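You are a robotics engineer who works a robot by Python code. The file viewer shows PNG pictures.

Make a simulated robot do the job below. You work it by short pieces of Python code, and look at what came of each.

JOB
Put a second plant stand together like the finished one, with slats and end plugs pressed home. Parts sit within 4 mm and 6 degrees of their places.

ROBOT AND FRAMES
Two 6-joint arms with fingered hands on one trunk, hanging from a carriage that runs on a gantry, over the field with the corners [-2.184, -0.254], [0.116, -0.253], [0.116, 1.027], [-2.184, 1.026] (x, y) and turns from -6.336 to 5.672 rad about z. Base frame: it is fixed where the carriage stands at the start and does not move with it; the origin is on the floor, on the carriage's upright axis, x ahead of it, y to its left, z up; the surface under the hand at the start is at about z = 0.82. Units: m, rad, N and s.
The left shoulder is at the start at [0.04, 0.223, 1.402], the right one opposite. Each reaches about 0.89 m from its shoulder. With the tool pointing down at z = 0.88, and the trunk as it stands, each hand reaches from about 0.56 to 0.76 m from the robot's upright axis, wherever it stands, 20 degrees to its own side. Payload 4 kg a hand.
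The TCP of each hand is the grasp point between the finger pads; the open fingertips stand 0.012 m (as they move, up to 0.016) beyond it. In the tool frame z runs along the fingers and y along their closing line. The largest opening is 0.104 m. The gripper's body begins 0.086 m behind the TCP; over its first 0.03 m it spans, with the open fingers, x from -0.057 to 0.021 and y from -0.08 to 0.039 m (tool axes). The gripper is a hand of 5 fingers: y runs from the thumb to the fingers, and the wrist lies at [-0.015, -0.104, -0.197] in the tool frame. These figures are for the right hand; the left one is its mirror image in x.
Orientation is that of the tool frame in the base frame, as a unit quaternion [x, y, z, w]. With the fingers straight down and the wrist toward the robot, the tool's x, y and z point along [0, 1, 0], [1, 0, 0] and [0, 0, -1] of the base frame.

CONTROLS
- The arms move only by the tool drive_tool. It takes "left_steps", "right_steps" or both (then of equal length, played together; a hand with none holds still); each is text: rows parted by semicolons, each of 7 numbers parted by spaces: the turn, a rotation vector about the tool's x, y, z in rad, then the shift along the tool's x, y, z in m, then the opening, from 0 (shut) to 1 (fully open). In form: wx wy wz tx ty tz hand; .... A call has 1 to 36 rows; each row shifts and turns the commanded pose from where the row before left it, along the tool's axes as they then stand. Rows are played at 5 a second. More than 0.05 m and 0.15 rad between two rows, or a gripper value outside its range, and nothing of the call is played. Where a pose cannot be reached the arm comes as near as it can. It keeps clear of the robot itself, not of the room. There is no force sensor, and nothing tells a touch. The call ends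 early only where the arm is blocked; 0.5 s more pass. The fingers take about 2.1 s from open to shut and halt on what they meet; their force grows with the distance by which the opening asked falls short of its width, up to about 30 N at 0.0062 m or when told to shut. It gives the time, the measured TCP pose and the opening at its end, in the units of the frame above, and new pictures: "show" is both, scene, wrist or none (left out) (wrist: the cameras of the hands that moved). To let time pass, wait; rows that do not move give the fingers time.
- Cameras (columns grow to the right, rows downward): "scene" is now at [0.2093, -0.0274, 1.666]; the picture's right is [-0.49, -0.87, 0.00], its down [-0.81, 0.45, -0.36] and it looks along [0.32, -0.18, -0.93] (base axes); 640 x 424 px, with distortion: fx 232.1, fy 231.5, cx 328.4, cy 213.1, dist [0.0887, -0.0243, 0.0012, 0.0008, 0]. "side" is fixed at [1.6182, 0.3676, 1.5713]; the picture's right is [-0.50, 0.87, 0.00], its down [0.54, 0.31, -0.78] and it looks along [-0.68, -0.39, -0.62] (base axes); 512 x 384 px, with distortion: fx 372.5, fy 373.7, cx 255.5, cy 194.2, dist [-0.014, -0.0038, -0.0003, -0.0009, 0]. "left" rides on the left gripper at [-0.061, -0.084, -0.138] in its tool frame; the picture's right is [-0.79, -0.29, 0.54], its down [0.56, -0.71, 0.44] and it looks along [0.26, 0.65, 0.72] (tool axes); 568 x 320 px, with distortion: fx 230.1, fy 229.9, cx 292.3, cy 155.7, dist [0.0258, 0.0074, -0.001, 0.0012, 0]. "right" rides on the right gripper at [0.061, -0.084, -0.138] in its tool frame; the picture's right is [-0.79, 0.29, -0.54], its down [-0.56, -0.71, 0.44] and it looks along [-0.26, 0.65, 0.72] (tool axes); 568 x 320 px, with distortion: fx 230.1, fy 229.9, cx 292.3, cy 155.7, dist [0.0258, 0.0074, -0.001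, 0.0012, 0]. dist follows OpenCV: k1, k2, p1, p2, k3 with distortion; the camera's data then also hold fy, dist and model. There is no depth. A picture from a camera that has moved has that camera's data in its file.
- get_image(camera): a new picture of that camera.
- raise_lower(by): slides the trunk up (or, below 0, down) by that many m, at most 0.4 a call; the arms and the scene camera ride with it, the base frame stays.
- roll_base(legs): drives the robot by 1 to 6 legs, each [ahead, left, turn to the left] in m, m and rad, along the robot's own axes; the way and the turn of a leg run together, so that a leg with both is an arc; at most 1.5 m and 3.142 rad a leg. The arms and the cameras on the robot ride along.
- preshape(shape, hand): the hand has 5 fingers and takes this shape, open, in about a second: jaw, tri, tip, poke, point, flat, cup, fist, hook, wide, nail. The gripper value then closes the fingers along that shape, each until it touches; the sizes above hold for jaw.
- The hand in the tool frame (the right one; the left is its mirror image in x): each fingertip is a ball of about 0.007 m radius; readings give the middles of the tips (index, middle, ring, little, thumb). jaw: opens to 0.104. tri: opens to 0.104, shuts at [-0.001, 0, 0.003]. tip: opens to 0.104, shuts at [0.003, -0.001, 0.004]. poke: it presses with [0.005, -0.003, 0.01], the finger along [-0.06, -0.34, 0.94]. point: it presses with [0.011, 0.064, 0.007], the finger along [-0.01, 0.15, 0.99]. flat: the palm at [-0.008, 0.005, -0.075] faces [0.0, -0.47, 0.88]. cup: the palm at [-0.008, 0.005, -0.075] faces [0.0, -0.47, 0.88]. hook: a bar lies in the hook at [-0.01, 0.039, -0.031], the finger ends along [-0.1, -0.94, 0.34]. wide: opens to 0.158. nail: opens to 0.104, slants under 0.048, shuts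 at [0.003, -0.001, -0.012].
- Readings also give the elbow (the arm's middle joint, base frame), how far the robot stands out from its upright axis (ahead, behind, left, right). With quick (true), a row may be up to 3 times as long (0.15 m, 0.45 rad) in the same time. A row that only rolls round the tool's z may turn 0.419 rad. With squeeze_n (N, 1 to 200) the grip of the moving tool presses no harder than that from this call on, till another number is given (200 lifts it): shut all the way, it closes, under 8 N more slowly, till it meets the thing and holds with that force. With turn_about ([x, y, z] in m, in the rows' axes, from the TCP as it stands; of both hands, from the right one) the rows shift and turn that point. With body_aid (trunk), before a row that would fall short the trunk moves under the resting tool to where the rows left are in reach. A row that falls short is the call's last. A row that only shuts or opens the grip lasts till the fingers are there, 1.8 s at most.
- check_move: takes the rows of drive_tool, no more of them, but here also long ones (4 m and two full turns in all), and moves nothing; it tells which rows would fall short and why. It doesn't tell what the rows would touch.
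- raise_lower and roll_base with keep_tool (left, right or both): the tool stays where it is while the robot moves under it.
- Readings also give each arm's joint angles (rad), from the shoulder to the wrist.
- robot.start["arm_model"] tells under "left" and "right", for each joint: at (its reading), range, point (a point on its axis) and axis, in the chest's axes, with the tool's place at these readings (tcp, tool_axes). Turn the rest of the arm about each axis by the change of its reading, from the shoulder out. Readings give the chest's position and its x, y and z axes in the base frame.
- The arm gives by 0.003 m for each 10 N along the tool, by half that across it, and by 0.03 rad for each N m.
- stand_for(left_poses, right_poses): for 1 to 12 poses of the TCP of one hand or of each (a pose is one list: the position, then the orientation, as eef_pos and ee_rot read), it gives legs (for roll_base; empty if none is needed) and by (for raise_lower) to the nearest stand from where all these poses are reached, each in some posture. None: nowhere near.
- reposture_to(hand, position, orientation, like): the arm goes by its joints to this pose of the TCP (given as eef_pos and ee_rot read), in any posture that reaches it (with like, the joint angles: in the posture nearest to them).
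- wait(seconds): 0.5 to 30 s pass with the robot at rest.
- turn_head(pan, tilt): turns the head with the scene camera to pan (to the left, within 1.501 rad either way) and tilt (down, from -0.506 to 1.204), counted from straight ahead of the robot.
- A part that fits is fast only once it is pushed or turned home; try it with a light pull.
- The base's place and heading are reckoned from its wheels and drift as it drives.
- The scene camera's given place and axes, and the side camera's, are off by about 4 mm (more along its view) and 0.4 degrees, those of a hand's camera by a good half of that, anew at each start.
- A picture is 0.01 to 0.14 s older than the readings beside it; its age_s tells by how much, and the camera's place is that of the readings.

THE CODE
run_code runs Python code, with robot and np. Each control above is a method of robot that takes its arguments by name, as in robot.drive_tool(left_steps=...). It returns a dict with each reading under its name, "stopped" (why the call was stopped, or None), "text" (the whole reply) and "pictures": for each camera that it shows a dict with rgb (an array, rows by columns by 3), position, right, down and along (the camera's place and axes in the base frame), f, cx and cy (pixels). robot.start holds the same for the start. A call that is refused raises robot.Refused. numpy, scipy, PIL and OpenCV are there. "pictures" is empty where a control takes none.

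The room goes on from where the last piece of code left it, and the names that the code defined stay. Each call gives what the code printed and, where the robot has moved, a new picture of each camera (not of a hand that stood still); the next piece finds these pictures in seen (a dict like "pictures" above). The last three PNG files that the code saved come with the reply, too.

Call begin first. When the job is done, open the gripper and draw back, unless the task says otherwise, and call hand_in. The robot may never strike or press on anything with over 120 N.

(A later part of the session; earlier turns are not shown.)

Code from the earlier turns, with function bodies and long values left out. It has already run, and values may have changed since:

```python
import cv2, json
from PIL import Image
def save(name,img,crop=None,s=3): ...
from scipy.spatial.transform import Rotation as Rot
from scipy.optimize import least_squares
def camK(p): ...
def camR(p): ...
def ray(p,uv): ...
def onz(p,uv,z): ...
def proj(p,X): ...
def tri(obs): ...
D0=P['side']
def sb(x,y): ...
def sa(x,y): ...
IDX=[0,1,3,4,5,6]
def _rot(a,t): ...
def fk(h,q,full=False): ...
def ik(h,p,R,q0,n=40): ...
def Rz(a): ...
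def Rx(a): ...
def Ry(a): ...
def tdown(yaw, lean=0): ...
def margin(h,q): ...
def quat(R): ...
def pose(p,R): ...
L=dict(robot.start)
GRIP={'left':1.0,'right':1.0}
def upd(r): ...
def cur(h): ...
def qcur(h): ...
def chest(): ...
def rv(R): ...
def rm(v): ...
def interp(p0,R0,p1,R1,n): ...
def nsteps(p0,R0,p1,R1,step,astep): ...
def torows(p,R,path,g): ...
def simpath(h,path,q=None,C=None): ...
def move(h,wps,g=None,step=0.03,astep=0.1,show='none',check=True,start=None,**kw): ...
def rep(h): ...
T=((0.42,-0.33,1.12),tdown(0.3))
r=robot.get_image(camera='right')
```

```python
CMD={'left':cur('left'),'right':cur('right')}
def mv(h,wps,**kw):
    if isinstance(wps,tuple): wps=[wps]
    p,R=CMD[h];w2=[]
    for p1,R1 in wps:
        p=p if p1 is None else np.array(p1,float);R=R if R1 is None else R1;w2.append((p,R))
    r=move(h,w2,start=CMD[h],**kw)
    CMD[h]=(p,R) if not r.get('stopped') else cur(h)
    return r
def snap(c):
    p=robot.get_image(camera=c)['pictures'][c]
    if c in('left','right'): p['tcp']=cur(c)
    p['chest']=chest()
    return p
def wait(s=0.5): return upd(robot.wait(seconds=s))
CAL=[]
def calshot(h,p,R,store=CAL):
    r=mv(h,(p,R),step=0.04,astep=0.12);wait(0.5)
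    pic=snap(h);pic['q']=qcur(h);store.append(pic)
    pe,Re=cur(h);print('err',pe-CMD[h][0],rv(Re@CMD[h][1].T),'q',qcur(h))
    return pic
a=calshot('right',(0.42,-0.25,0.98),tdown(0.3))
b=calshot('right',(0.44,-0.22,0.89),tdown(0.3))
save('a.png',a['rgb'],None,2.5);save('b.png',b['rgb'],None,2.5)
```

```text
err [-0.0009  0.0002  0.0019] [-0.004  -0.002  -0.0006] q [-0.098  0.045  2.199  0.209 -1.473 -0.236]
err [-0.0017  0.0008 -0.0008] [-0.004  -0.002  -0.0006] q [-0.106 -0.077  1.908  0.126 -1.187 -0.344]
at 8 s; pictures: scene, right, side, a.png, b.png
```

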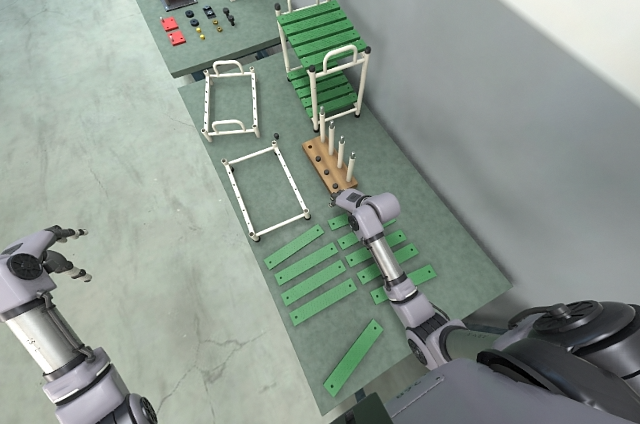

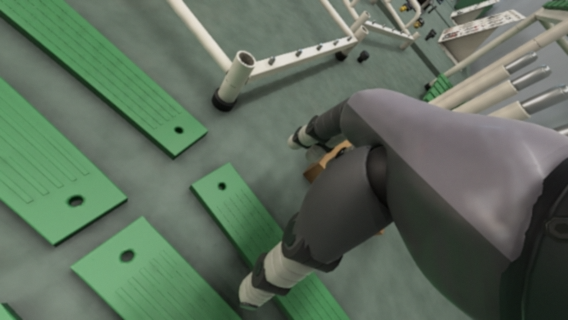

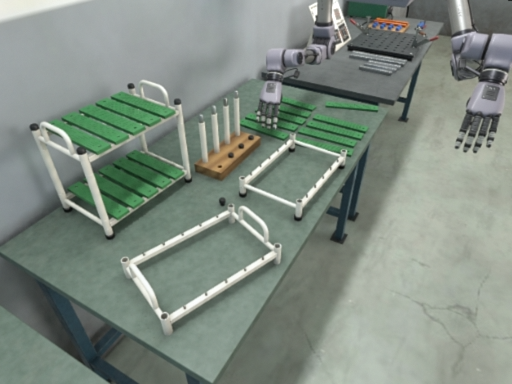

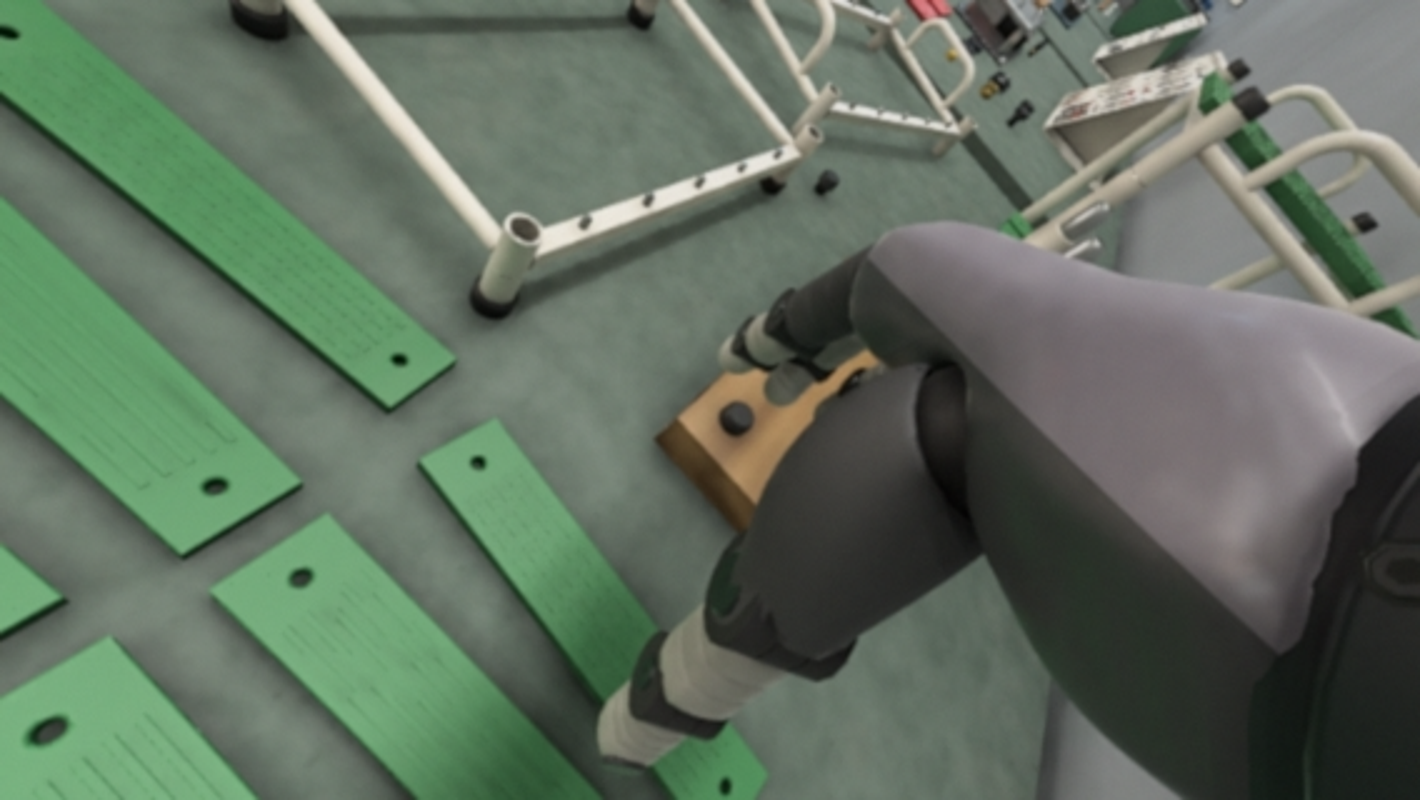

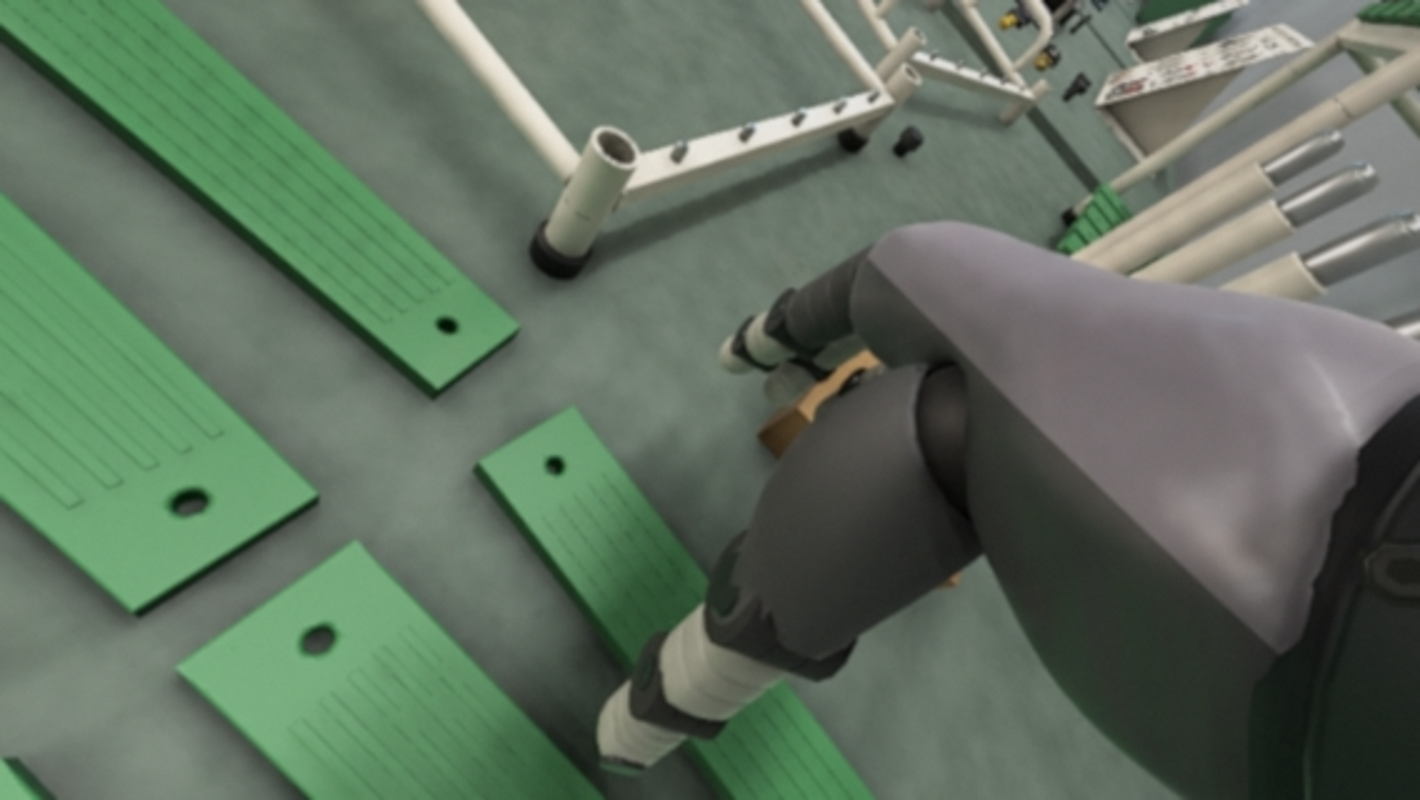

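```python
def zoom(name,pic,boxes,s=8,marks=None):
    ims=[]
    for bx in boxes:
        im=Image.fromarray(pic['rgb']).crop(bx);im=im.resize((im.width*s,im.height*s),Image.BICUBIC);im=np.array(im)
        if marks is not None:
            for u,v in marks:
                cv2.drawMarker(im,(int(round((u-bx[0]+.5)*s-.5)),int(round((v-bx[1]+.5)*s-.5))),(255,0,0),cv2.MARKER_CROSS,9,1)
        ims.append(im)
    H=max(i.shape[0] for i in ims)
    Image.fromarray(np.hstack([np.pad(i,((0,H-i.shape[0]),(0,4),(0,0))) for i in ims])).save(name)
zoom('a.png',b,[(140,90,240,210),(205,10,305,130)],7)
zoom('b.png',b,[(290,0,400,80)],9)
zoom('c.png',a,[(440,10,568,140)],6)
```

```text
at 8 s; pictures: a.png, b.png, c.png
```

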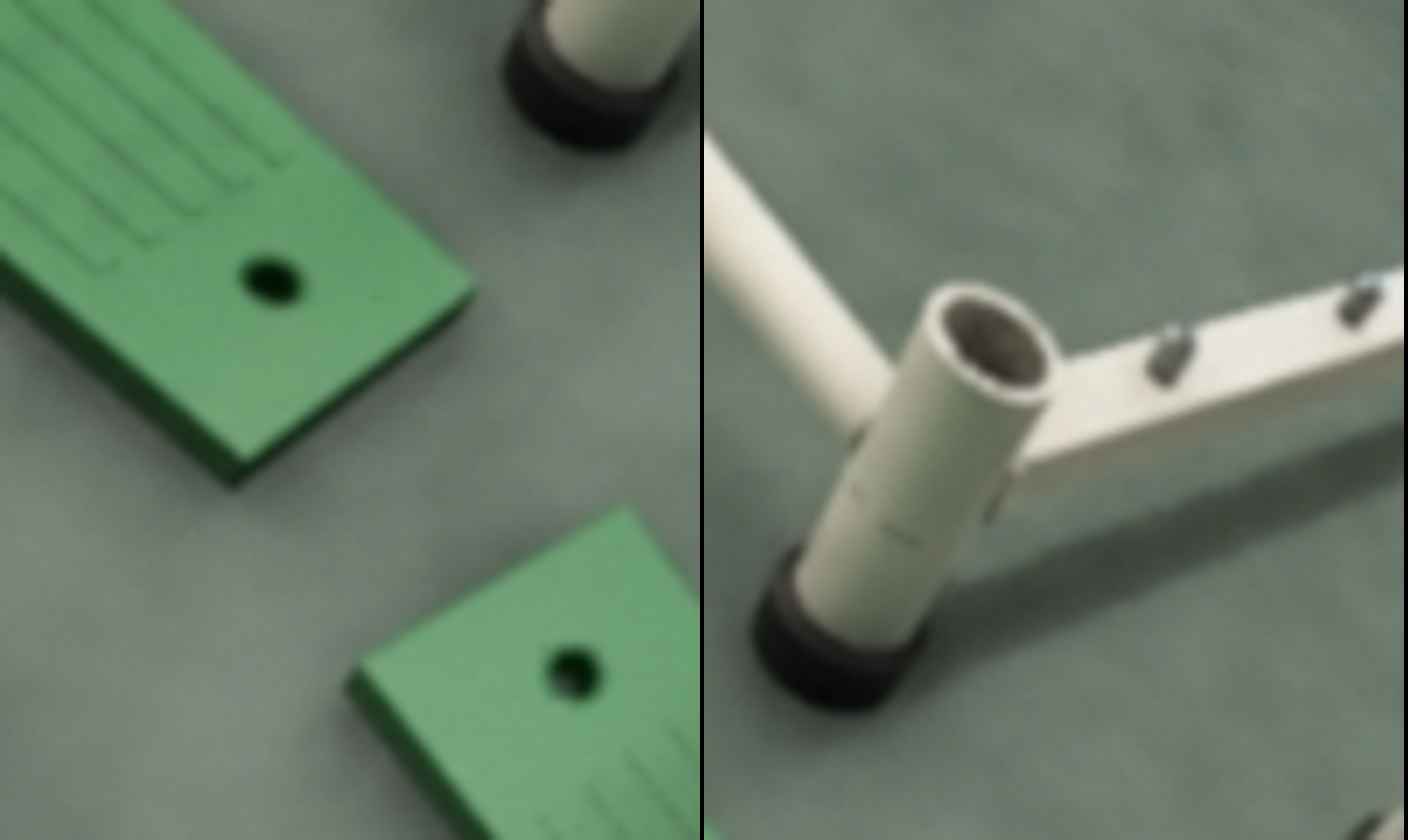

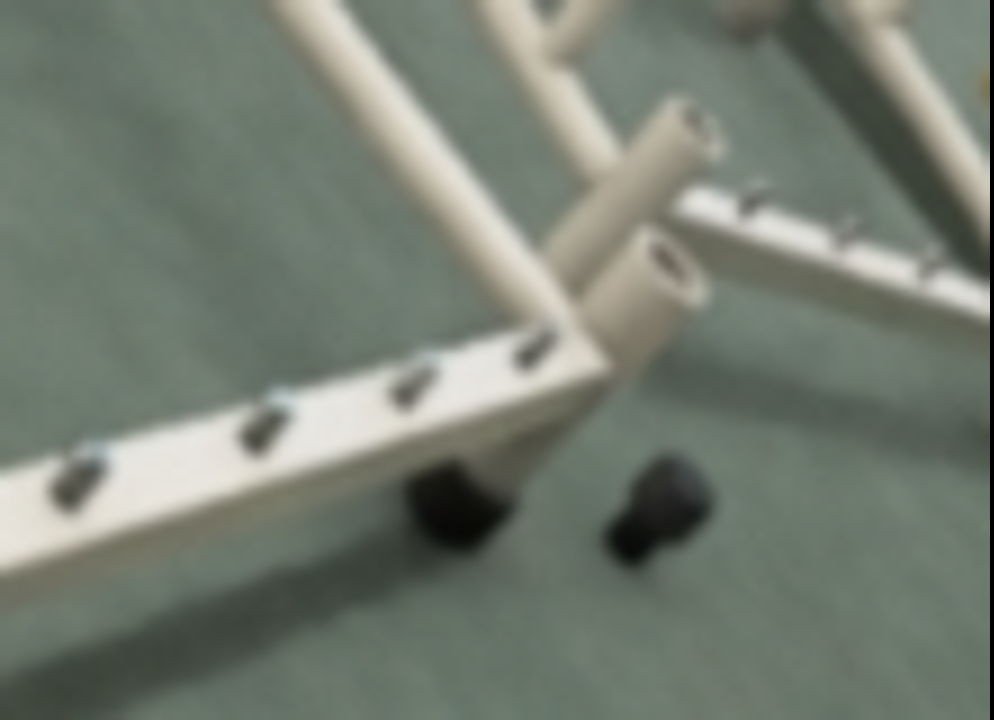

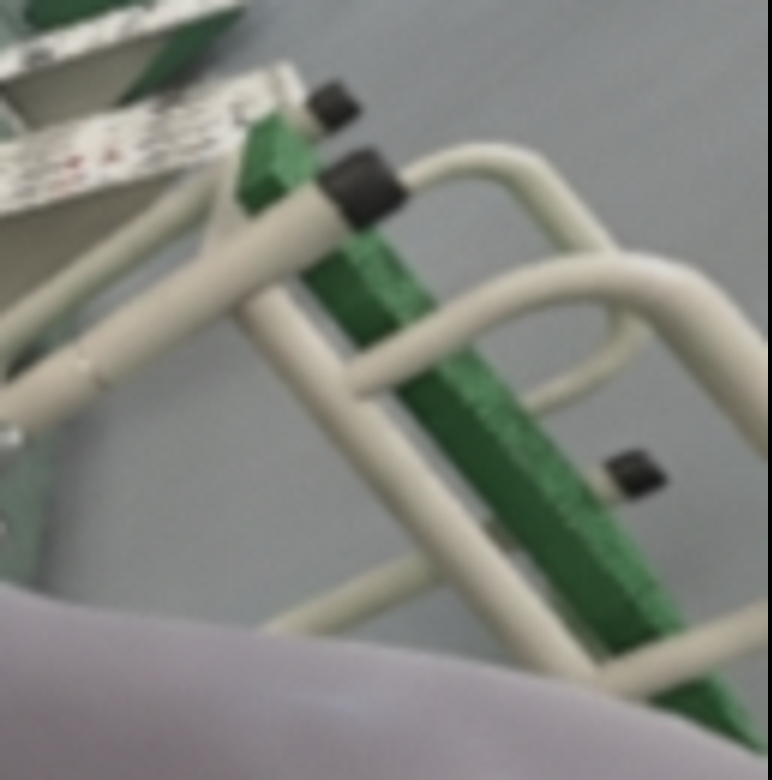

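```python
for p,R in [((0.40,-0.24,0.93),tdown(0.6)),((0.36,-0.26,0.93),tdown(0.0)),((0.36,-0.30,0.95),tdown(-0.3,-0.2)),((0.33,-0.32,0.90),tdown(0.3,-0.3)),((0.34,-0.24,0.90),tdown(0.9,-0.2)),((0.38,-0.26,0.97),tdown(0.4,-0.5)),((0.42,-0.30,1.0),tdown(0.5,-0.3))]:
    try: calshot('right',p,R)
    except RuntimeError as e: print(e)
def holes(pic):
    im=pic['rgb'].astype(np.float32);g=im[...,1]-0.5*(im[...,0]+im[...,2])
    m=((g>30)&(im[...,1]>90)).astype(np.uint8)
    m=cv2.morphologyEx(m,cv2.MORPH_OPEN,np.ones((2,2),np.uint8))
    n,lab,st,ce=cv2.connectedComponentsWithStats(1-m,connectivity=4)
    out=[]
    for i in range(1,n):
        x,y,w,h,a=st[i]
        if a<4 or a>500 or x<3 or y<3 or x+w>im.shape[1]-3 or y+h>im.shape[0]-3: continue
        mi=(lab==i).astype(np.uint8);d1=cv2.dilate(mi,np.ones((5,5),np.uint8));d2=cv2.dilate(mi,np.ones((7,7),np.uint8))
        bg=np.median(g[(d2>0)&(d1==0)]);fg=np.min(g[mi>0])
        wv=np.clip(((bg-g)/(bg-fg)-0.15)/0.6,0,1)*d1
        yy,xx=np.nonzero(d1);ww=wv[yy,xx]
        out.append((np.sum(xx*ww)/ww.sum(),np.sum(yy*ww)/ww.sum(),ww.sum()))
    return np.array(out).reshape(-1,3)
for c in CAL:
    H=holes(c);print(len(H),[np.round(onz(c,h[:2],0.83)[:2],4).tolist() for h in H])
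```

```text
err [-0.0009 -0.0012  0.0006] [-0.0098  0.0029  0.0015] q [-0.168  0.14   2.119  0.452 -1.381 -0.494]
err [-0.0035 -0.001  -0.0016] [-0.0085  0.0028  0.    ] q [-0.346 -0.059  2.208 -0.042 -1.218 -0.038]
err [-0.0025  0.0002  0.0002] [-0.007   0.0045 -0.0031] q [-0.202  0.045  2.19  -0.098 -1.564  0.298]
err [-0.0011  0.001   0.0013] [-0.0054  0.0022 -0.0006] q [-0.274  0.29   2.11   0.333 -1.473 -0.145]
err [ 0.     -0.0006 -0.0008] [-0.0064 -0.0016  0.0011] q [-0.199  0.072  2.107  0.401 -1.602 -0.801]
err [ 0.0005 -0.0005 -0.0011] [-0.0074 -0.     -0.0029] q [ 0.108 -0.056  1.998 -0.009 -1.97  -0.401]
err [ 0.0004 -0.0009  0.0005] [-0.005   0.0019 -0.0036] q [ 0.12   0.225  2.079  0.396 -1.857 -0.311]
5 [[0.4462, -0.112], [0.4393, -0.1753], [0.3607, -0.1237], [0.3593, -0.1713], [0.2936, -0.1656]]
5 [[0.4446, -0.1114], [0.438, -0.1747], [0.3594, -0.1232], [0.4464, -0.2245], [0.3579, -0.1707]]
6 [[0.4454, -0.1121], [0.3598, -0.1238], [0.2922, -0.117], [0.4386, -0.1756], [0.3582, -0.1717], [0.2923, -0.1659]]
6 [[0.4467, -0.1112], [0.4401, -0.1746], [0.3612, -0.1228], [0.3595, -0.1705], [0.2937, -0.1647], [0.3604, -0.3692]]
6 [[0.4484, -0.1118], [0.4415, -0.1755], [0.3628, -0.1235], [0.4222, -0.3732], [0.3612, -0.1713], [0.2953, -0.1655]]
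5 [[0.3591, -0.1246], [0.4377, -0.1765], [0.2917, -0.118], [0.3578, -0.1724], [0.2918, -0.1667]]
code10:16: RuntimeWarning: divide by zero encountered in divide
  wv=np.clip(((bg-g)/(bg-fg)-0.15)/0.6,0,1)*d1
code10:16: RuntimeWarning: invalid value encountered in divide
  wv=np.clip(((bg-g)/(bg-fg)-0.15)/0.6,0,1)*d1
17 [[0.2208, -0.1166], [0.2909, -0.1166], [0.4438, -0.1118], [0.3584, -0.1232], [0.2908, -0.1655], [0.3569, -0.1709], [0.2236, -0.1713], [0.3501, -0.258], [0.2923, -0.2662], [0.2909, -0.2775], [0.2751, -0.2876], [0.2824, -0.2807], [0.2883, -0.2937], [0.2968, -0.2948], [nan, nan], [0.2101, -0.2722], [0.2824, -0.2953]]
9 [[0.4454, -0.1118], [0.3599, -0.1236], [0.4389, -0.1756], [0.2925, -0.1168], [0.3586, -0.171], [0.2221, -0.1167], [0.2928, -0.1656], [0.225, -0.1713], [0.2835, -0.3646]]
6 [[0.4456, -0.1103], [0.3598, -0.122], [0.292, -0.1152], [0.4387, -0.174], [0.3583, -0.17], [0.2923, -0.1641]]
at 22 s; pictures: scene, right, side
```

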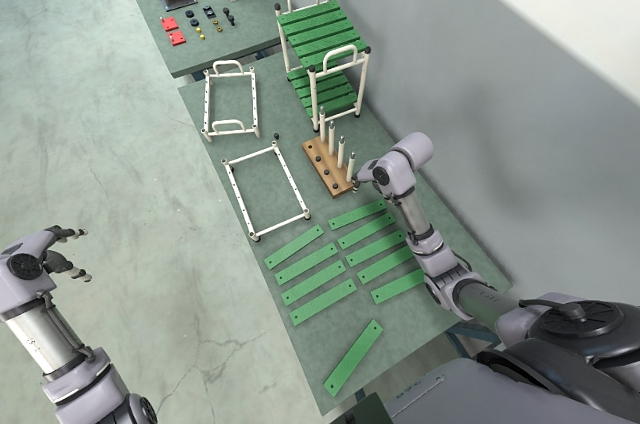

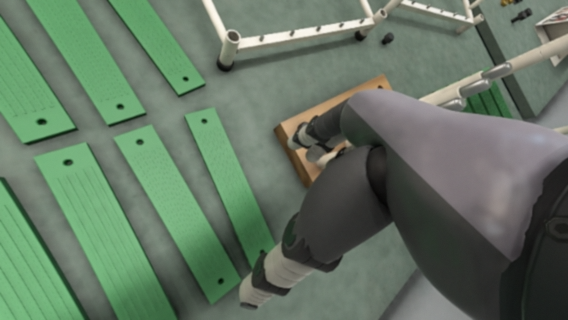

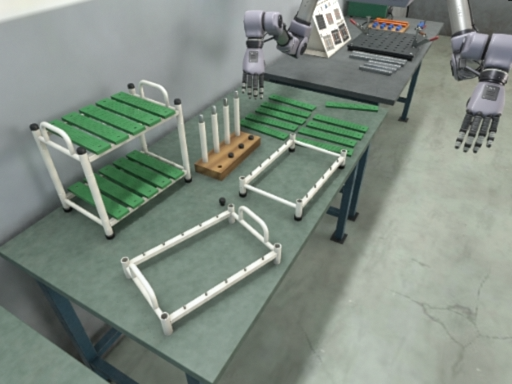

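```python
CMDS=[((0.42,-0.25,0.98),tdown(0.3)),((0.44,-0.22,0.89),tdown(0.3)),((0.40,-0.24,0.93),tdown(0.6)),((0.36,-0.26,0.93),tdown(0.0)),((0.36,-0.30,0.95),tdown(-0.3,-0.2)),((0.33,-0.32,0.90),tdown(0.3,-0.3)),((0.34,-0.24,0.90),tdown(0.9,-0.2)),((0.38,-0.26,0.97),tdown(0.4,-0.5)),((0.42,-0.30,1.0),tdown(0.5,-0.3))]
HP=np.array([[0.4455,-0.1116],[0.439,-0.175],[0.36,-0.1234],[0.3587,-0.171],[0.2925,-0.1168],[0.2928,-0.1655],[0.2215,-0.1167],[0.2245,-0.1713],[0.3604,-0.3692],[0.4222,-0.3732]])
obs=[]
for i,c in enumerate(CAL):
    for h in holes(c):
        if not np.isfinite(h[0]): continue
        X=onz(c,h[:2],0.83)[:2];d=np.linalg.norm(HP-X,axis=1)
        if d.min()<0.006: obs.append((i,d.argmin(),h[:2]))
def adj(pic,d6):
    R=camR(pic);q=dict(pic);q['position']=pic['position']+R@d6[:3];R2=R@rm(d6[3:6]);q['right'],q['down'],q['along']=R2.T;return q
n=len(CAL);m=len(HP)
def res(x):
    mo=x[:6];z=x[6];X=np.c_[x[7:7+2*m].reshape(-1,2),np.full(m,z)];d=x[7+2*m:].reshape(n,6)
    cs=[adj(CAL[i],mo+d[i]) for i in range(n)]
    r=[(proj(cs[i],X[j])-uv)/0.2 for i,j,uv in obs]
    return np.r_[np.ravel(r),mo[:3]/0.0025,mo[3:]/0.004,(d[:,:3]/0.0007).ravel(),(d[:,3:]/0.002).ravel()]
x0=np.r_[np.zeros(6),0.83,HP.ravel(),np.zeros(6*n)]
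s=least_squares(res,x0,x_scale=0.001)
x=s.x;print('mount',x[:6],'z',x[6]);print(x[7:7+2*m].reshape(-1,2));print(x[7+2*m:].reshape(n,6)*1000);print('rms px',np.sqrt(np.mean(s.fun[:2*len(obs)]**2))*0.2)
cov=np.linalg.inv(s.jac.T@s.jac);print('sd',np.sqrt(np.diag(cov))[:7])
for i,c in enumerate(CAL):
    p,R=c['tcp'];print('cam in tool',R.T@(c['position']-p),rv(R.T@camR(c)),' fk-read',(fk('right',c['q'])[0]+c['chest'][0]-p)*1000,'true-read',camR(c)@x[7+2*m:].reshape(n,6)[i,:3]*1000,'cmd-read',(CMDS[i][0]-p)*1000)
```

```text
mount [ 0.0018  0.0011  0.0004 -0.0029 -0.0002 -0.0012] z 0.8280570402869676
[[ 0.4467 -0.1135]
 [ 0.44   -0.1775]
 [ 0.3607 -0.1252]
 [ 0.3592 -0.1732]
 [ 0.2927 -0.1183]
 [ 0.2928 -0.1674]
 [ 0.2219 -0.1182]
 [ 0.2247 -0.1733]
 [ 0.3601 -0.3737]
 [ 0.4208 -0.3765]]
[[ 0.1175 -0.2861 -0.6956  0.0386 -0.7813  0.3501]
 [ 0.4189 -0.2557  0.5575  0.0403  0.9009  0.4827]
 [-0.4148 -0.1223  0.0957 -0.0295 -0.7925  0.0313]
 [ 0.1723  0.4005 -0.0042 -0.0767 -0.3662 -1.0347]
 [-0.1415  0.4657 -0.0356 -0.3562 -0.257  -1.462 ]
 [-0.1699 -0.7255  0.0263  0.9014  0.2135  0.98  ]
 [ 0.1629  0.4414 -0.2578 -1.0169 -0.5042  0.0792]
 [-0.1924 -0.2277  0.0371  0.8762  0.2913  0.7881]
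 [ 0.1895  0.3979  0.3049 -1.1112  1.2365 -0.5141]]
rms px 0.07856933067188272
sd [0.001  0.001  0.0013 0.0026 0.0022 0.0029 0.0019]
cam in tool [ 0.0608 -0.0809 -0.1363] [-0.6128  0.8254  2.4562]  fk-read [ 1.4131  0.8408 -0.3828] true-read [-0.2778  0.1759  0.6866] cmd-read [ 0.9 -0.2 -1.9]
cam in tool [ 0.0613 -0.0836 -0.1371] [-0.6122  0.8249  2.4565]  fk-read [-0.0417 -0.1961  0.3708] true-read [ 0.7304 -0.1207 -0.0605] cmd-read [ 1.7 -0.8  0.8]
cam in tool [ 0.06   -0.0828 -0.1376] [-0.6108  0.8297  2.4603]  fk-read [ 0.0679 -0.2397  0.6553] true-read [-0.1865  0.3205 -0.2423] cmd-read [ 0.9  1.2 -0.6]
cam in tool [ 0.0615 -0.0806 -0.1383] [-0.6117  0.8266  2.4588]  fk-read [ 1.7422 -0.319   1.5222] true-read [-0.2363 -0.3589 -0.0742] cmd-read [3.5 1.  1.6]
cam in tool [ 0.0619 -0.083  -0.1382] [-0.6106  0.8313  2.4554]  fk-read [0.2171 0.4138 0.9984] true-read [-0.4574 -0.005  -0.1701] cmd-read [ 2.5 -0.2 -0.2]
cam in tool [ 0.0595 -0.0831 -0.1362] [-0.6118  0.8286  2.4557]  fk-read [ 0.8089 -0.7152 -0.1639] true-read [0.3381 0.6626 0.05  ] cmd-read [ 1.1 -1.  -1.3]
cam in tool [ 0.062  -0.0815 -0.1379] [-0.6136  0.8269  2.4578]  fk-read [0.003  0.6133 0.8368] true-read [-0.0111 -0.509   0.1691] cmd-read [0.  0.6 0.8]
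cam in tool [ 0.0608 -0.0839 -0.1373] [-0.6152  0.8272  2.4548]  fk-read [-0.4109 -0.6312  0.3603] true-read [-0.0143  0.2854 -0.0925] cmd-read [-0.5  0.5  1.1]
cam in tool [ 0.0619 -0.0839 -0.1377] [-0.6132  0.8304  2.4565]  fk-read [-0.1173 -0.1157  0.9298] true-read [ 0.115  -0.4508 -0.266 ] cmd-read [-0.4  0.9 -0.5]
at 22 s; pictures: none, as the robot has not moved
```

```python
CAMT=np.mean([c['tcp'][1].T@(c['position']-c['tcp'][0]) for c in CAL],axis=0)
CAMR=Rot.from_matrix([c['tcp'][1].T@camR(c) for c in CAL]).mean().as_matrix()
def withpose(pic,p,R,CT=None,CR=None):
    q=dict(pic);q['position']=p+R@(CAMT if CT is None else CT);q['right'],q['down'],q['along']=(R@(CAMR if CR is None else CR)).T;return q
src={'cam':CAL,'tcp':[withpose(c,*c['tcp']) for c in CAL],'fk':[withpose(c,fk('right',c['q'])[0]+np.array([0,0,1.4026]),fk('right',c['q'])[1]) for c in CAL],'cmd':[withpose(c,np.array(CMDS[i][0]),CMDS[i][1]) for i,c in enumerate(CAL)]}
for k,cs0 in src.items():
    def res2(x):
        mo=x[:6];X=np.c_[x[7:].reshape(-1,2),np.full(m,x[6])];cs=[adj(c,mo) for c in cs0]
        return np.r_[np.ravel([(proj(cs[i],X[j])-uv)/0.2 for i,j,uv in obs]),mo[:3]/0.0025,mo[3:]/0.004]
    s=least_squares(res2,np.r_[np.zeros(6),0.83,HP.ravel()],x_scale=0.001)
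    print(k,'rms',np.sqrt(np.mean(s.fun[:-6]**2))*0.2,s.x[:7])
print(CAMT)
```

```text
cam rms 0.5905588111697794 [ 0.0035 -0.0004 -0.0006 -0.0062 -0.0037 -0.0054  0.8302]
tcp rms 0.6832597010715772 [-0.0004  0.0028  0.0018 -0.0035  0.0022  0.0026  0.8239]
fk rms 0.19112660543862992 [ 0.0016  0.002   0.0001 -0.0022 -0.0011 -0.0042  0.829 ]
cmd rms 0.8797790050011749 [-0.0011  0.0046 -0.0023 -0.0015  0.0164  0.001   0.8282]
[ 0.0611 -0.0826 -0.1374]
at 22 s; pictures: none, as the robot has not moved
```

```python
def res2(x):
    mo=x[:6];X=np.c_[x[7:].reshape(-1,2),np.full(m,x[6])];cs=[adj(c,mo) for c in src['fk']]
    return np.r_[np.ravel([(proj(cs[i],X[j])-uv)/0.2 for i,j,uv in obs]),mo[:3]/0.0025,mo[3:]/0.004]
s=least_squares(res2,np.r_[np.zeros(6),0.83,HP.ravel()],x_scale=0.001);mo=s.x[:6];print(s.x[7:].reshape(-1,2))
MOUNT={'right':(CAMT+CAMR@mo[:3],CAMR@rm(mo[3:]))}
Mx=np.diag([-1,1,1.]);MOUNT['left']=(Mx@np.array([0.061,-0.084,-0.138]),Mx@CAMR@Mx)
print(MOUNT, Mx@CAMR@Mx)
def tcp(h,q=None,C=None):
    c,Rc=C or chest();p,R=fk(h,qcur(h) if q is None else q);return c+Rc@p,Rc@R
def chest():
    c=np.array(L['chest position'],float);A=np.array(L['chest axes'],float).T
    return c,Rz(np.arctan2(A[1,0]-A[0,1],A[0,0]+A[1,1]))
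def snap(c):
    p=robot.get_image(camera=c)['pictures'][c];p['chest']=chest()
    if c in('left','right'):
        p['q']=qcur(c);p['hand']=c;p['raw']={k:p[k] for k in('position','right','down','along')};p['tcp']=tcp(c)
        p=withpose(p,*p['tcp'],*MOUNT[c])
    return p
CF=[withpose(c,*tcp('right',c['q'],(np.array([0,0,1.4026]),np.eye(3))),*MOUNT['right']) for c in CAL]
a,b=CF[0],CF[1]
def zz(box,s,x,y): return (box[0]+(x+.5)/s-.5,box[1]+(y+.5)/s-.5)
bx=(140,90)
c1=onz(b,zz(bx,7,476,286),0.829);c2=onz(b,zz(bx,7,238,459),0.829);hh=onz(b,zz(bx,7,271,281),0.829)
print(c1,c2,np.linalg.norm(c1-c2),hh,np.linalg.norm(hh-(c1+c2)/2))
for t in(0.006,0.008,0.01,0.012): print(t,(proj(b,c2-[0,0,t])-bx+.5)*7)
print('hole',np.linalg.norm(onz(b,zz(bx,7,239,272),0.829)-onz(b,zz(bx,7,303,291),0.829)))
zoom('a.png',CF[7],[(150,0,400,110)],6)
zoom('b.png',CF[2],[(190,0,400,150)],6)
```

```text
[[ 0.4457 -0.1141]
 [ 0.4393 -0.1779]
 [ 0.3601 -0.126 ]
 [ 0.3587 -0.1739]
 [ 0.2921 -0.1193]
 [ 0.2924 -0.1683]
 [ 0.2215 -0.1195]
 [ 0.2244 -0.1744]
 [ 0.36   -0.3742]
 [ 0.4203 -0.3765]]
{'right': (array([ 0.0587, -0.0834, -0.1374]), array([[-0.7863, -0.5615, -0.2578],
       [ 0.2927, -0.7059,  0.645 ],
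       [-0.5442,  0.4317,  0.7194]])), 'left': (array([-0.061, -0.084, -0.138]), array([[-0.7883,  0.5588,  0.2575],
       [-0.289 , -0.7057,  0.6468],
       [ 0.5432,  0.4355,  0.7179]]))} [[-0.7883  0.5588  0.2575]
 [-0.289  -0.7057  0.6468]
 [ 0.5432  0.4355  0.7179]]
[ 0.4683 -0.1272  0.829 ] [ 0.4267 -0.1315  0.829 ] 0.0418195416133693 [ 0.446  -0.1136  0.829 ] 0.015804465309399773
0.006 [229.7587 480.1593]
0.008 [226.9246 486.8526]
0.01 [224.1291 493.4527]
0.012 [221.3712 499.9615]
hole 0.00763617872309905
at 22 s; pictures: a.png, b.png
```

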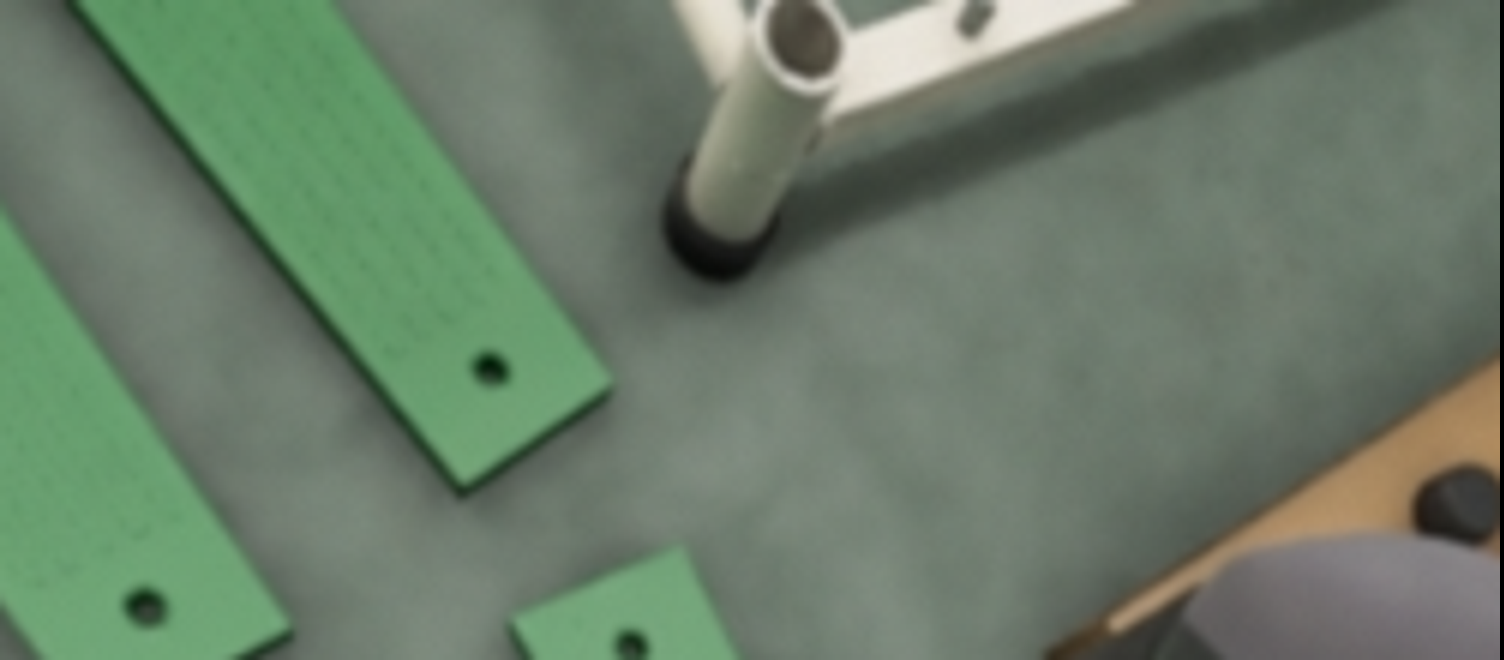

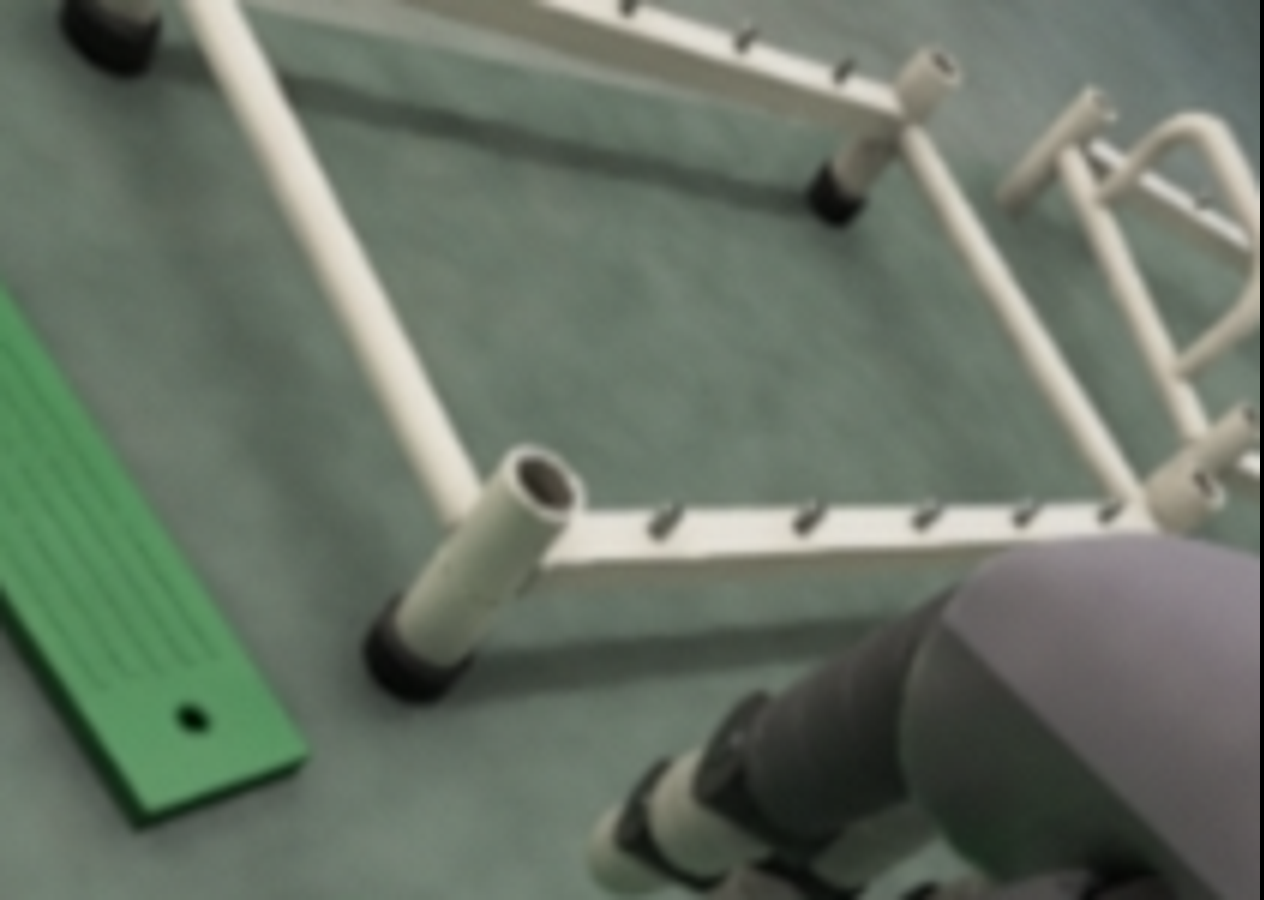

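```python
def grip(h,g,n=1,**kw):
    GRIP[h]=g
    return upd(robot.drive_tool(**{h+'_steps':';'.join(['0 0 0 0 0 0 %.4f'%g]*n)},**kw))
for sh in('jaw','tri','nail','tip'):
    upd(robot.preshape(shape=sh,hand='left'))
    for g in(0.55,0.4,0.19,0.0):
        grip('left',g,2)
        print(sh,g,L['left_opening'],L['left_fingertips'])
upd(robot.preshape(shape='tri',hand='left'));grip('left',0.4,2)
```

```text
jaw 0.55 0.0564 [[-0.0094, 0.0354, 0.0039], [0.0105, 0.0361, 0.0043], [0.0289, 0.036, 0.0003], [0.0513, 0.0363, -0.0121], [0.0003, -0.0355, 0.0026]]
jaw 0.4 0.0421 [[-0.0079, 0.0278, 0.003], [0.0099, 0.0277, 0.0037], [0.029, 0.0287, 0.0002], [0.0489, 0.0287, -0.0122], [0.0002, -0.0291, 0.0027]]
jaw 0.19 0.0204 [[-0.0078, 0.0158, 0.0035], [0.0104, 0.017, 0.0033], [0.0268, 0.0165, 0.0008], [0.0476, 0.0177, -0.0125], [-0.0004, -0.0157, 0.0032]]
jaw 0.0 0.0002 [[-0.0059, 0.005, 0.0041], [0.01, 0.0028, 0.0028], [0.0259, 0.0042, 0.0008], [0.0432, 0.0053, -0.0122], [0.0007, -0.0019, 0.0012]]
tri 0.55 0.0549 [[-0.0085, 0.0353, 0.0038], [0.0102, 0.0354, 0.0036], [0.0258, -0.007, -0.0557], [0.042, -0.0103, -0.0618], [0.0004, -0.036, 0.0038]]
tri 0.4 0.0412 [[-0.0081, 0.0285, 0.0044], [0.0107, 0.0276, 0.0036], [0.0258, -0.007, -0.0557], [0.042, -0.0103, -0.0618], [0.0002, -0.0288, 0.0029]]
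tri 0.19 0.0183 [[-0.007, 0.0159, 0.0041], [0.0098, 0.0161, 0.0041], [0.0258, -0.007, -0.0557], [0.042, -0.0103, -0.0618], [0.0, -0.0169, 0.0033]]
tri 0.0 0.0 [[-0.0064, 0.003, 0.0039], [0.0098, -0.0002, 0.0014], [0.0261, -0.0069, -0.0581], [0.0422, -0.0107, -0.0651], [0.0013, -0.0031, 0.0017]]
nail 0.55 0.0569 [[-0.0087, 0.0329, -0.0046], [0.0104, -0.0045, -0.0477], [0.0265, -0.0075, -0.0561], [0.0421, -0.0099, -0.062], [-0.0004, -0.0337, -0.0067]]
nail 0.4 0.0403 [[-0.0087, 0.0271, -0.0106], [0.0102, -0.0035, -0.0469], [0.0263, -0.0065, -0.0545], [0.0421, -0.0099, -0.062], [-0.0005, -0.0287, -0.013]]
nail 0.19 0.0188 [[-0.0069, 0.0161, -0.0115], [0.0102, -0.0035, -0.0469], [0.0263, -0.0065, -0.0545], [0.0421, -0.0099, -0.062], [-0.0011, -0.0181, -0.0119]]
nail 0.0 0.0 [[-0.0063, 0.0023, -0.012], [0.0106, -0.0025, -0.0493], [0.0259, -0.0069, -0.0572], [0.0415, -0.0099, -0.0631], [-0.0006, -0.006, -0.0131]]
tip 0.55 0.0582 [[-0.009, 0.0341, 0.0047], [0.0099, -0.0039, -0.0469], [0.0263, -0.0075, -0.0547], [0.0419, -0.0099, -0.0619], [-0.0004, -0.0373, 0.0027]]
tip 0.4 0.0406 [[-0.0073, 0.027, 0.0041], [0.0099, -0.0039, -0.0469], [0.0263, -0.0075, -0.0547], [0.0419, -0.0099, -0.0619], [-0.0004, -0.0282, 0.0032]]
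tip 0.19 0.0195 [[-0.0066, 0.0166, 0.0036], [0.0099, -0.0039, -0.0469], [0.0257, -0.0066, -0.056], [0.0419, -0.0099, -0.0619], [0.0003, -0.0171, 0.0033]]
tip 0.0 0.0 [[-0.0044, -0.014, -0.0045], [0.0102, -0.0031, -0.0499], [0.026, -0.0071, -0.0578], [0.0427, -0.0097, -0.0639], [0.0049, 0.0081, -0.0028]]
at 52 s; pictures: scene, left, side
```

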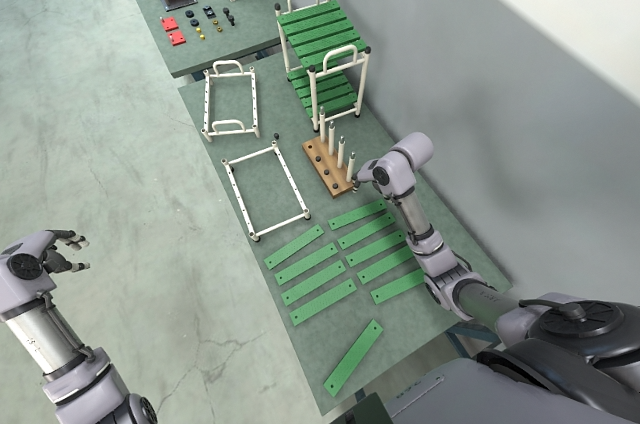

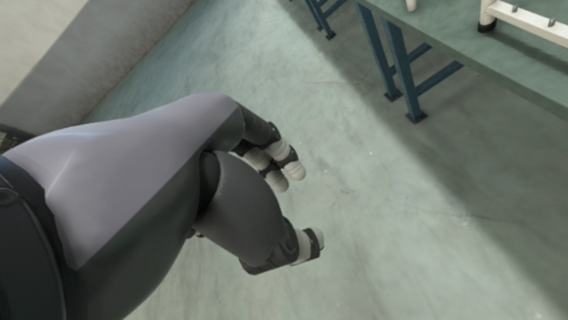

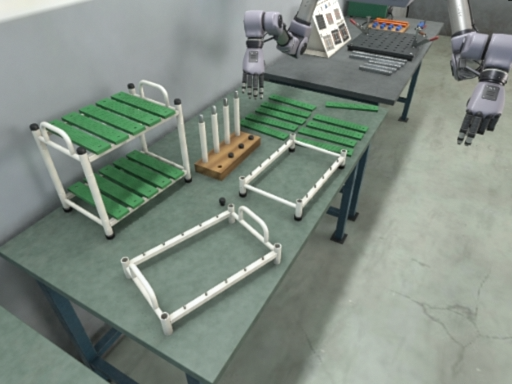

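```python
def base():
    c,Rc=chest();return np.array([c[0],c[1],np.arctan2(Rc[1,0],Rc[0,0])])
def _carry(C0):
    c0,R0=C0;c1,R1=chest()
    for h in CMD:
        p,R=CMD[h];CMD[h]=(c1+R1@R0.T@(p-c0),R1@R0.T@R)
def rollto(x,y,th=None):
    C0=chest();b=base();d=Rz(b[2]).T@np.array([x-b[0],y-b[1],0]);legs=[]
    if np.hypot(d[0],d[1])>0.002: legs.append([float(d[0]),float(d[1]),0.0])
    if th is not None and abs(th-b[2])>0.003: legs.append([0,0,float(th-b[2])])
    if legs: r=upd(robot.roll_base(legs=legs))
    _carry(C0);print('base',base(),L['robot x, y, heading'])
def lift(by):
    C0=chest();r=upd(robot.raise_lower(by=float(by)));_carry(C0);print('chest',L['chest position'])
def cerr(h):
    p,R=tcp(h);return np.r_[(p-CMD[h][0])*1000,rv(R@CMD[h][1].T)*1000].round(1)
mv('right',((0.42,-0.28,1.02),tdown(0,0)));print(cerr('right'))
rollto(0.10,0.27,0)
print(cerr('right'))
upd(robot.turn_head(pan=-0.45,tilt=1.1))
upd(robot.preshape(shape='tri',hand='right'));grip('right',0.55)
print(cerr('right'))
```

```text
[-1.6  0.6 -0.2 -1.9 -0.6 -4.7]
base [0.0985 0.2725 0.0058] [0.0993, 0.2715, 0.003]
[-1.2  0.3  0.4 -3.5 -0.5 -1.9]
[-1.2  0.5  0.4 -3.5 -0.5 -1.9]
at 60 s; pictures: scene, right, left, side
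```

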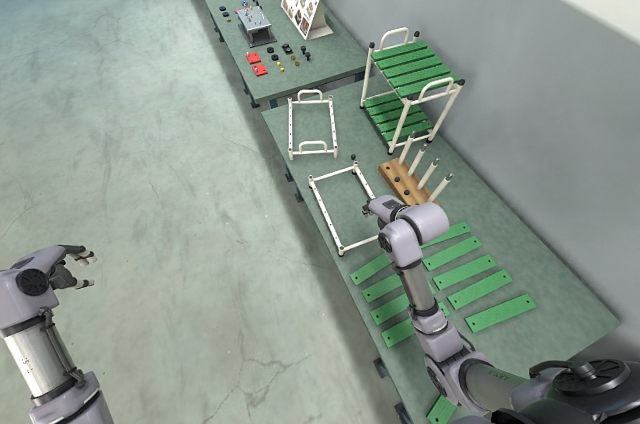

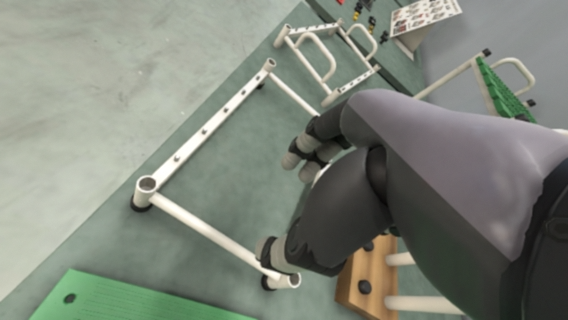

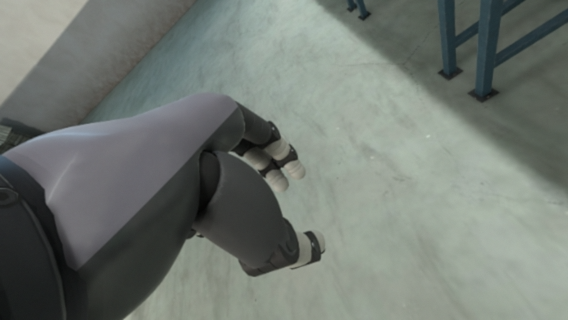

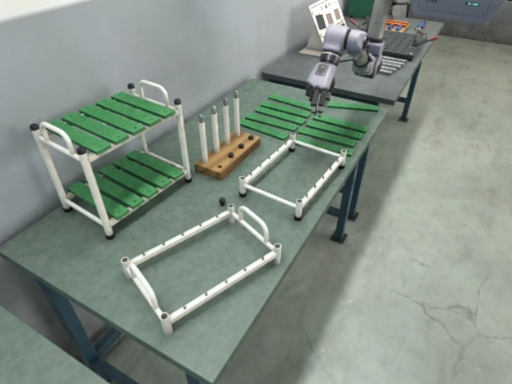

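```python
def shot(h,p,R,store=None,**kw):
    mv(h,(p,R),step=0.04,astep=0.12,**kw);wait(0.5)
    pic=snap(h)
    if store is not None: store.append(pic)
    return pic
LF=[]
for p,R in [((0.60,-0.02,0.95),tdown(-0.07)),((0.70,-0.02,0.95),tdown(-0.07)),((0.68,-0.12,0.97),tdown(-0.07,-0.3)),((0.62,-0.13,0.96),tdown(-0.3,-0.2)),((0.74,-0.10,0.95),tdown(0.2,0)),((0.66,0.0,0.96),tdown(0.2,-0.4))]:
    try: shot('right',p,R,LF);print(cerr('right'),qcur('right'))
    except RuntimeError as e: print(e)
def sheet(name,pics,cols=2,s=1.3):
    ims=[cv2.resize(p['rgb'] if isinstance(p,dict) else p,None,fx=s,fy=s,interpolation=cv2.INTER_CUBIC) for p in pics]
    while len(ims)%cols: ims.append(np.zeros_like(ims[0]))
    Image.fromarray(np.vstack([np.hstack(ims[i:i+cols]) for i in range(0,len(ims),cols)])).save(name)
sheet('a.png',LF)
```

```text
[-3.3 -2.6  1.7 -3.4  2.   0. ] [ 0.066  0.068  1.876  0.009 -1.3    0.093]
[-3.4 -0.6 -0.4 -4.   0.4  0.3] [ 0.351  0.044  1.492 -0.007 -1.199  0.073]
[ 0.3 -1.  -2.   0.6  1.8 -5.6] [ 0.546  0.271  1.281  0.239 -1.492  0.002]
[-3.5 -1.3 -1.4 -3.1  0.5 -2.2] [ 0.25   0.337  1.641  0.199 -1.464  0.316]
[-1.8  1.2  0.3  1.6 -3.  -2.8] [ 0.529  0.265  1.216  0.421 -1.133 -0.309]
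[-0.8  1.5 -0.1  0.7 -5.3 -4.2] [ 0.522  0.017  1.36   0.063 -1.635 -0.185]
at 69 s; pictures: scene, right, side, a.png
```

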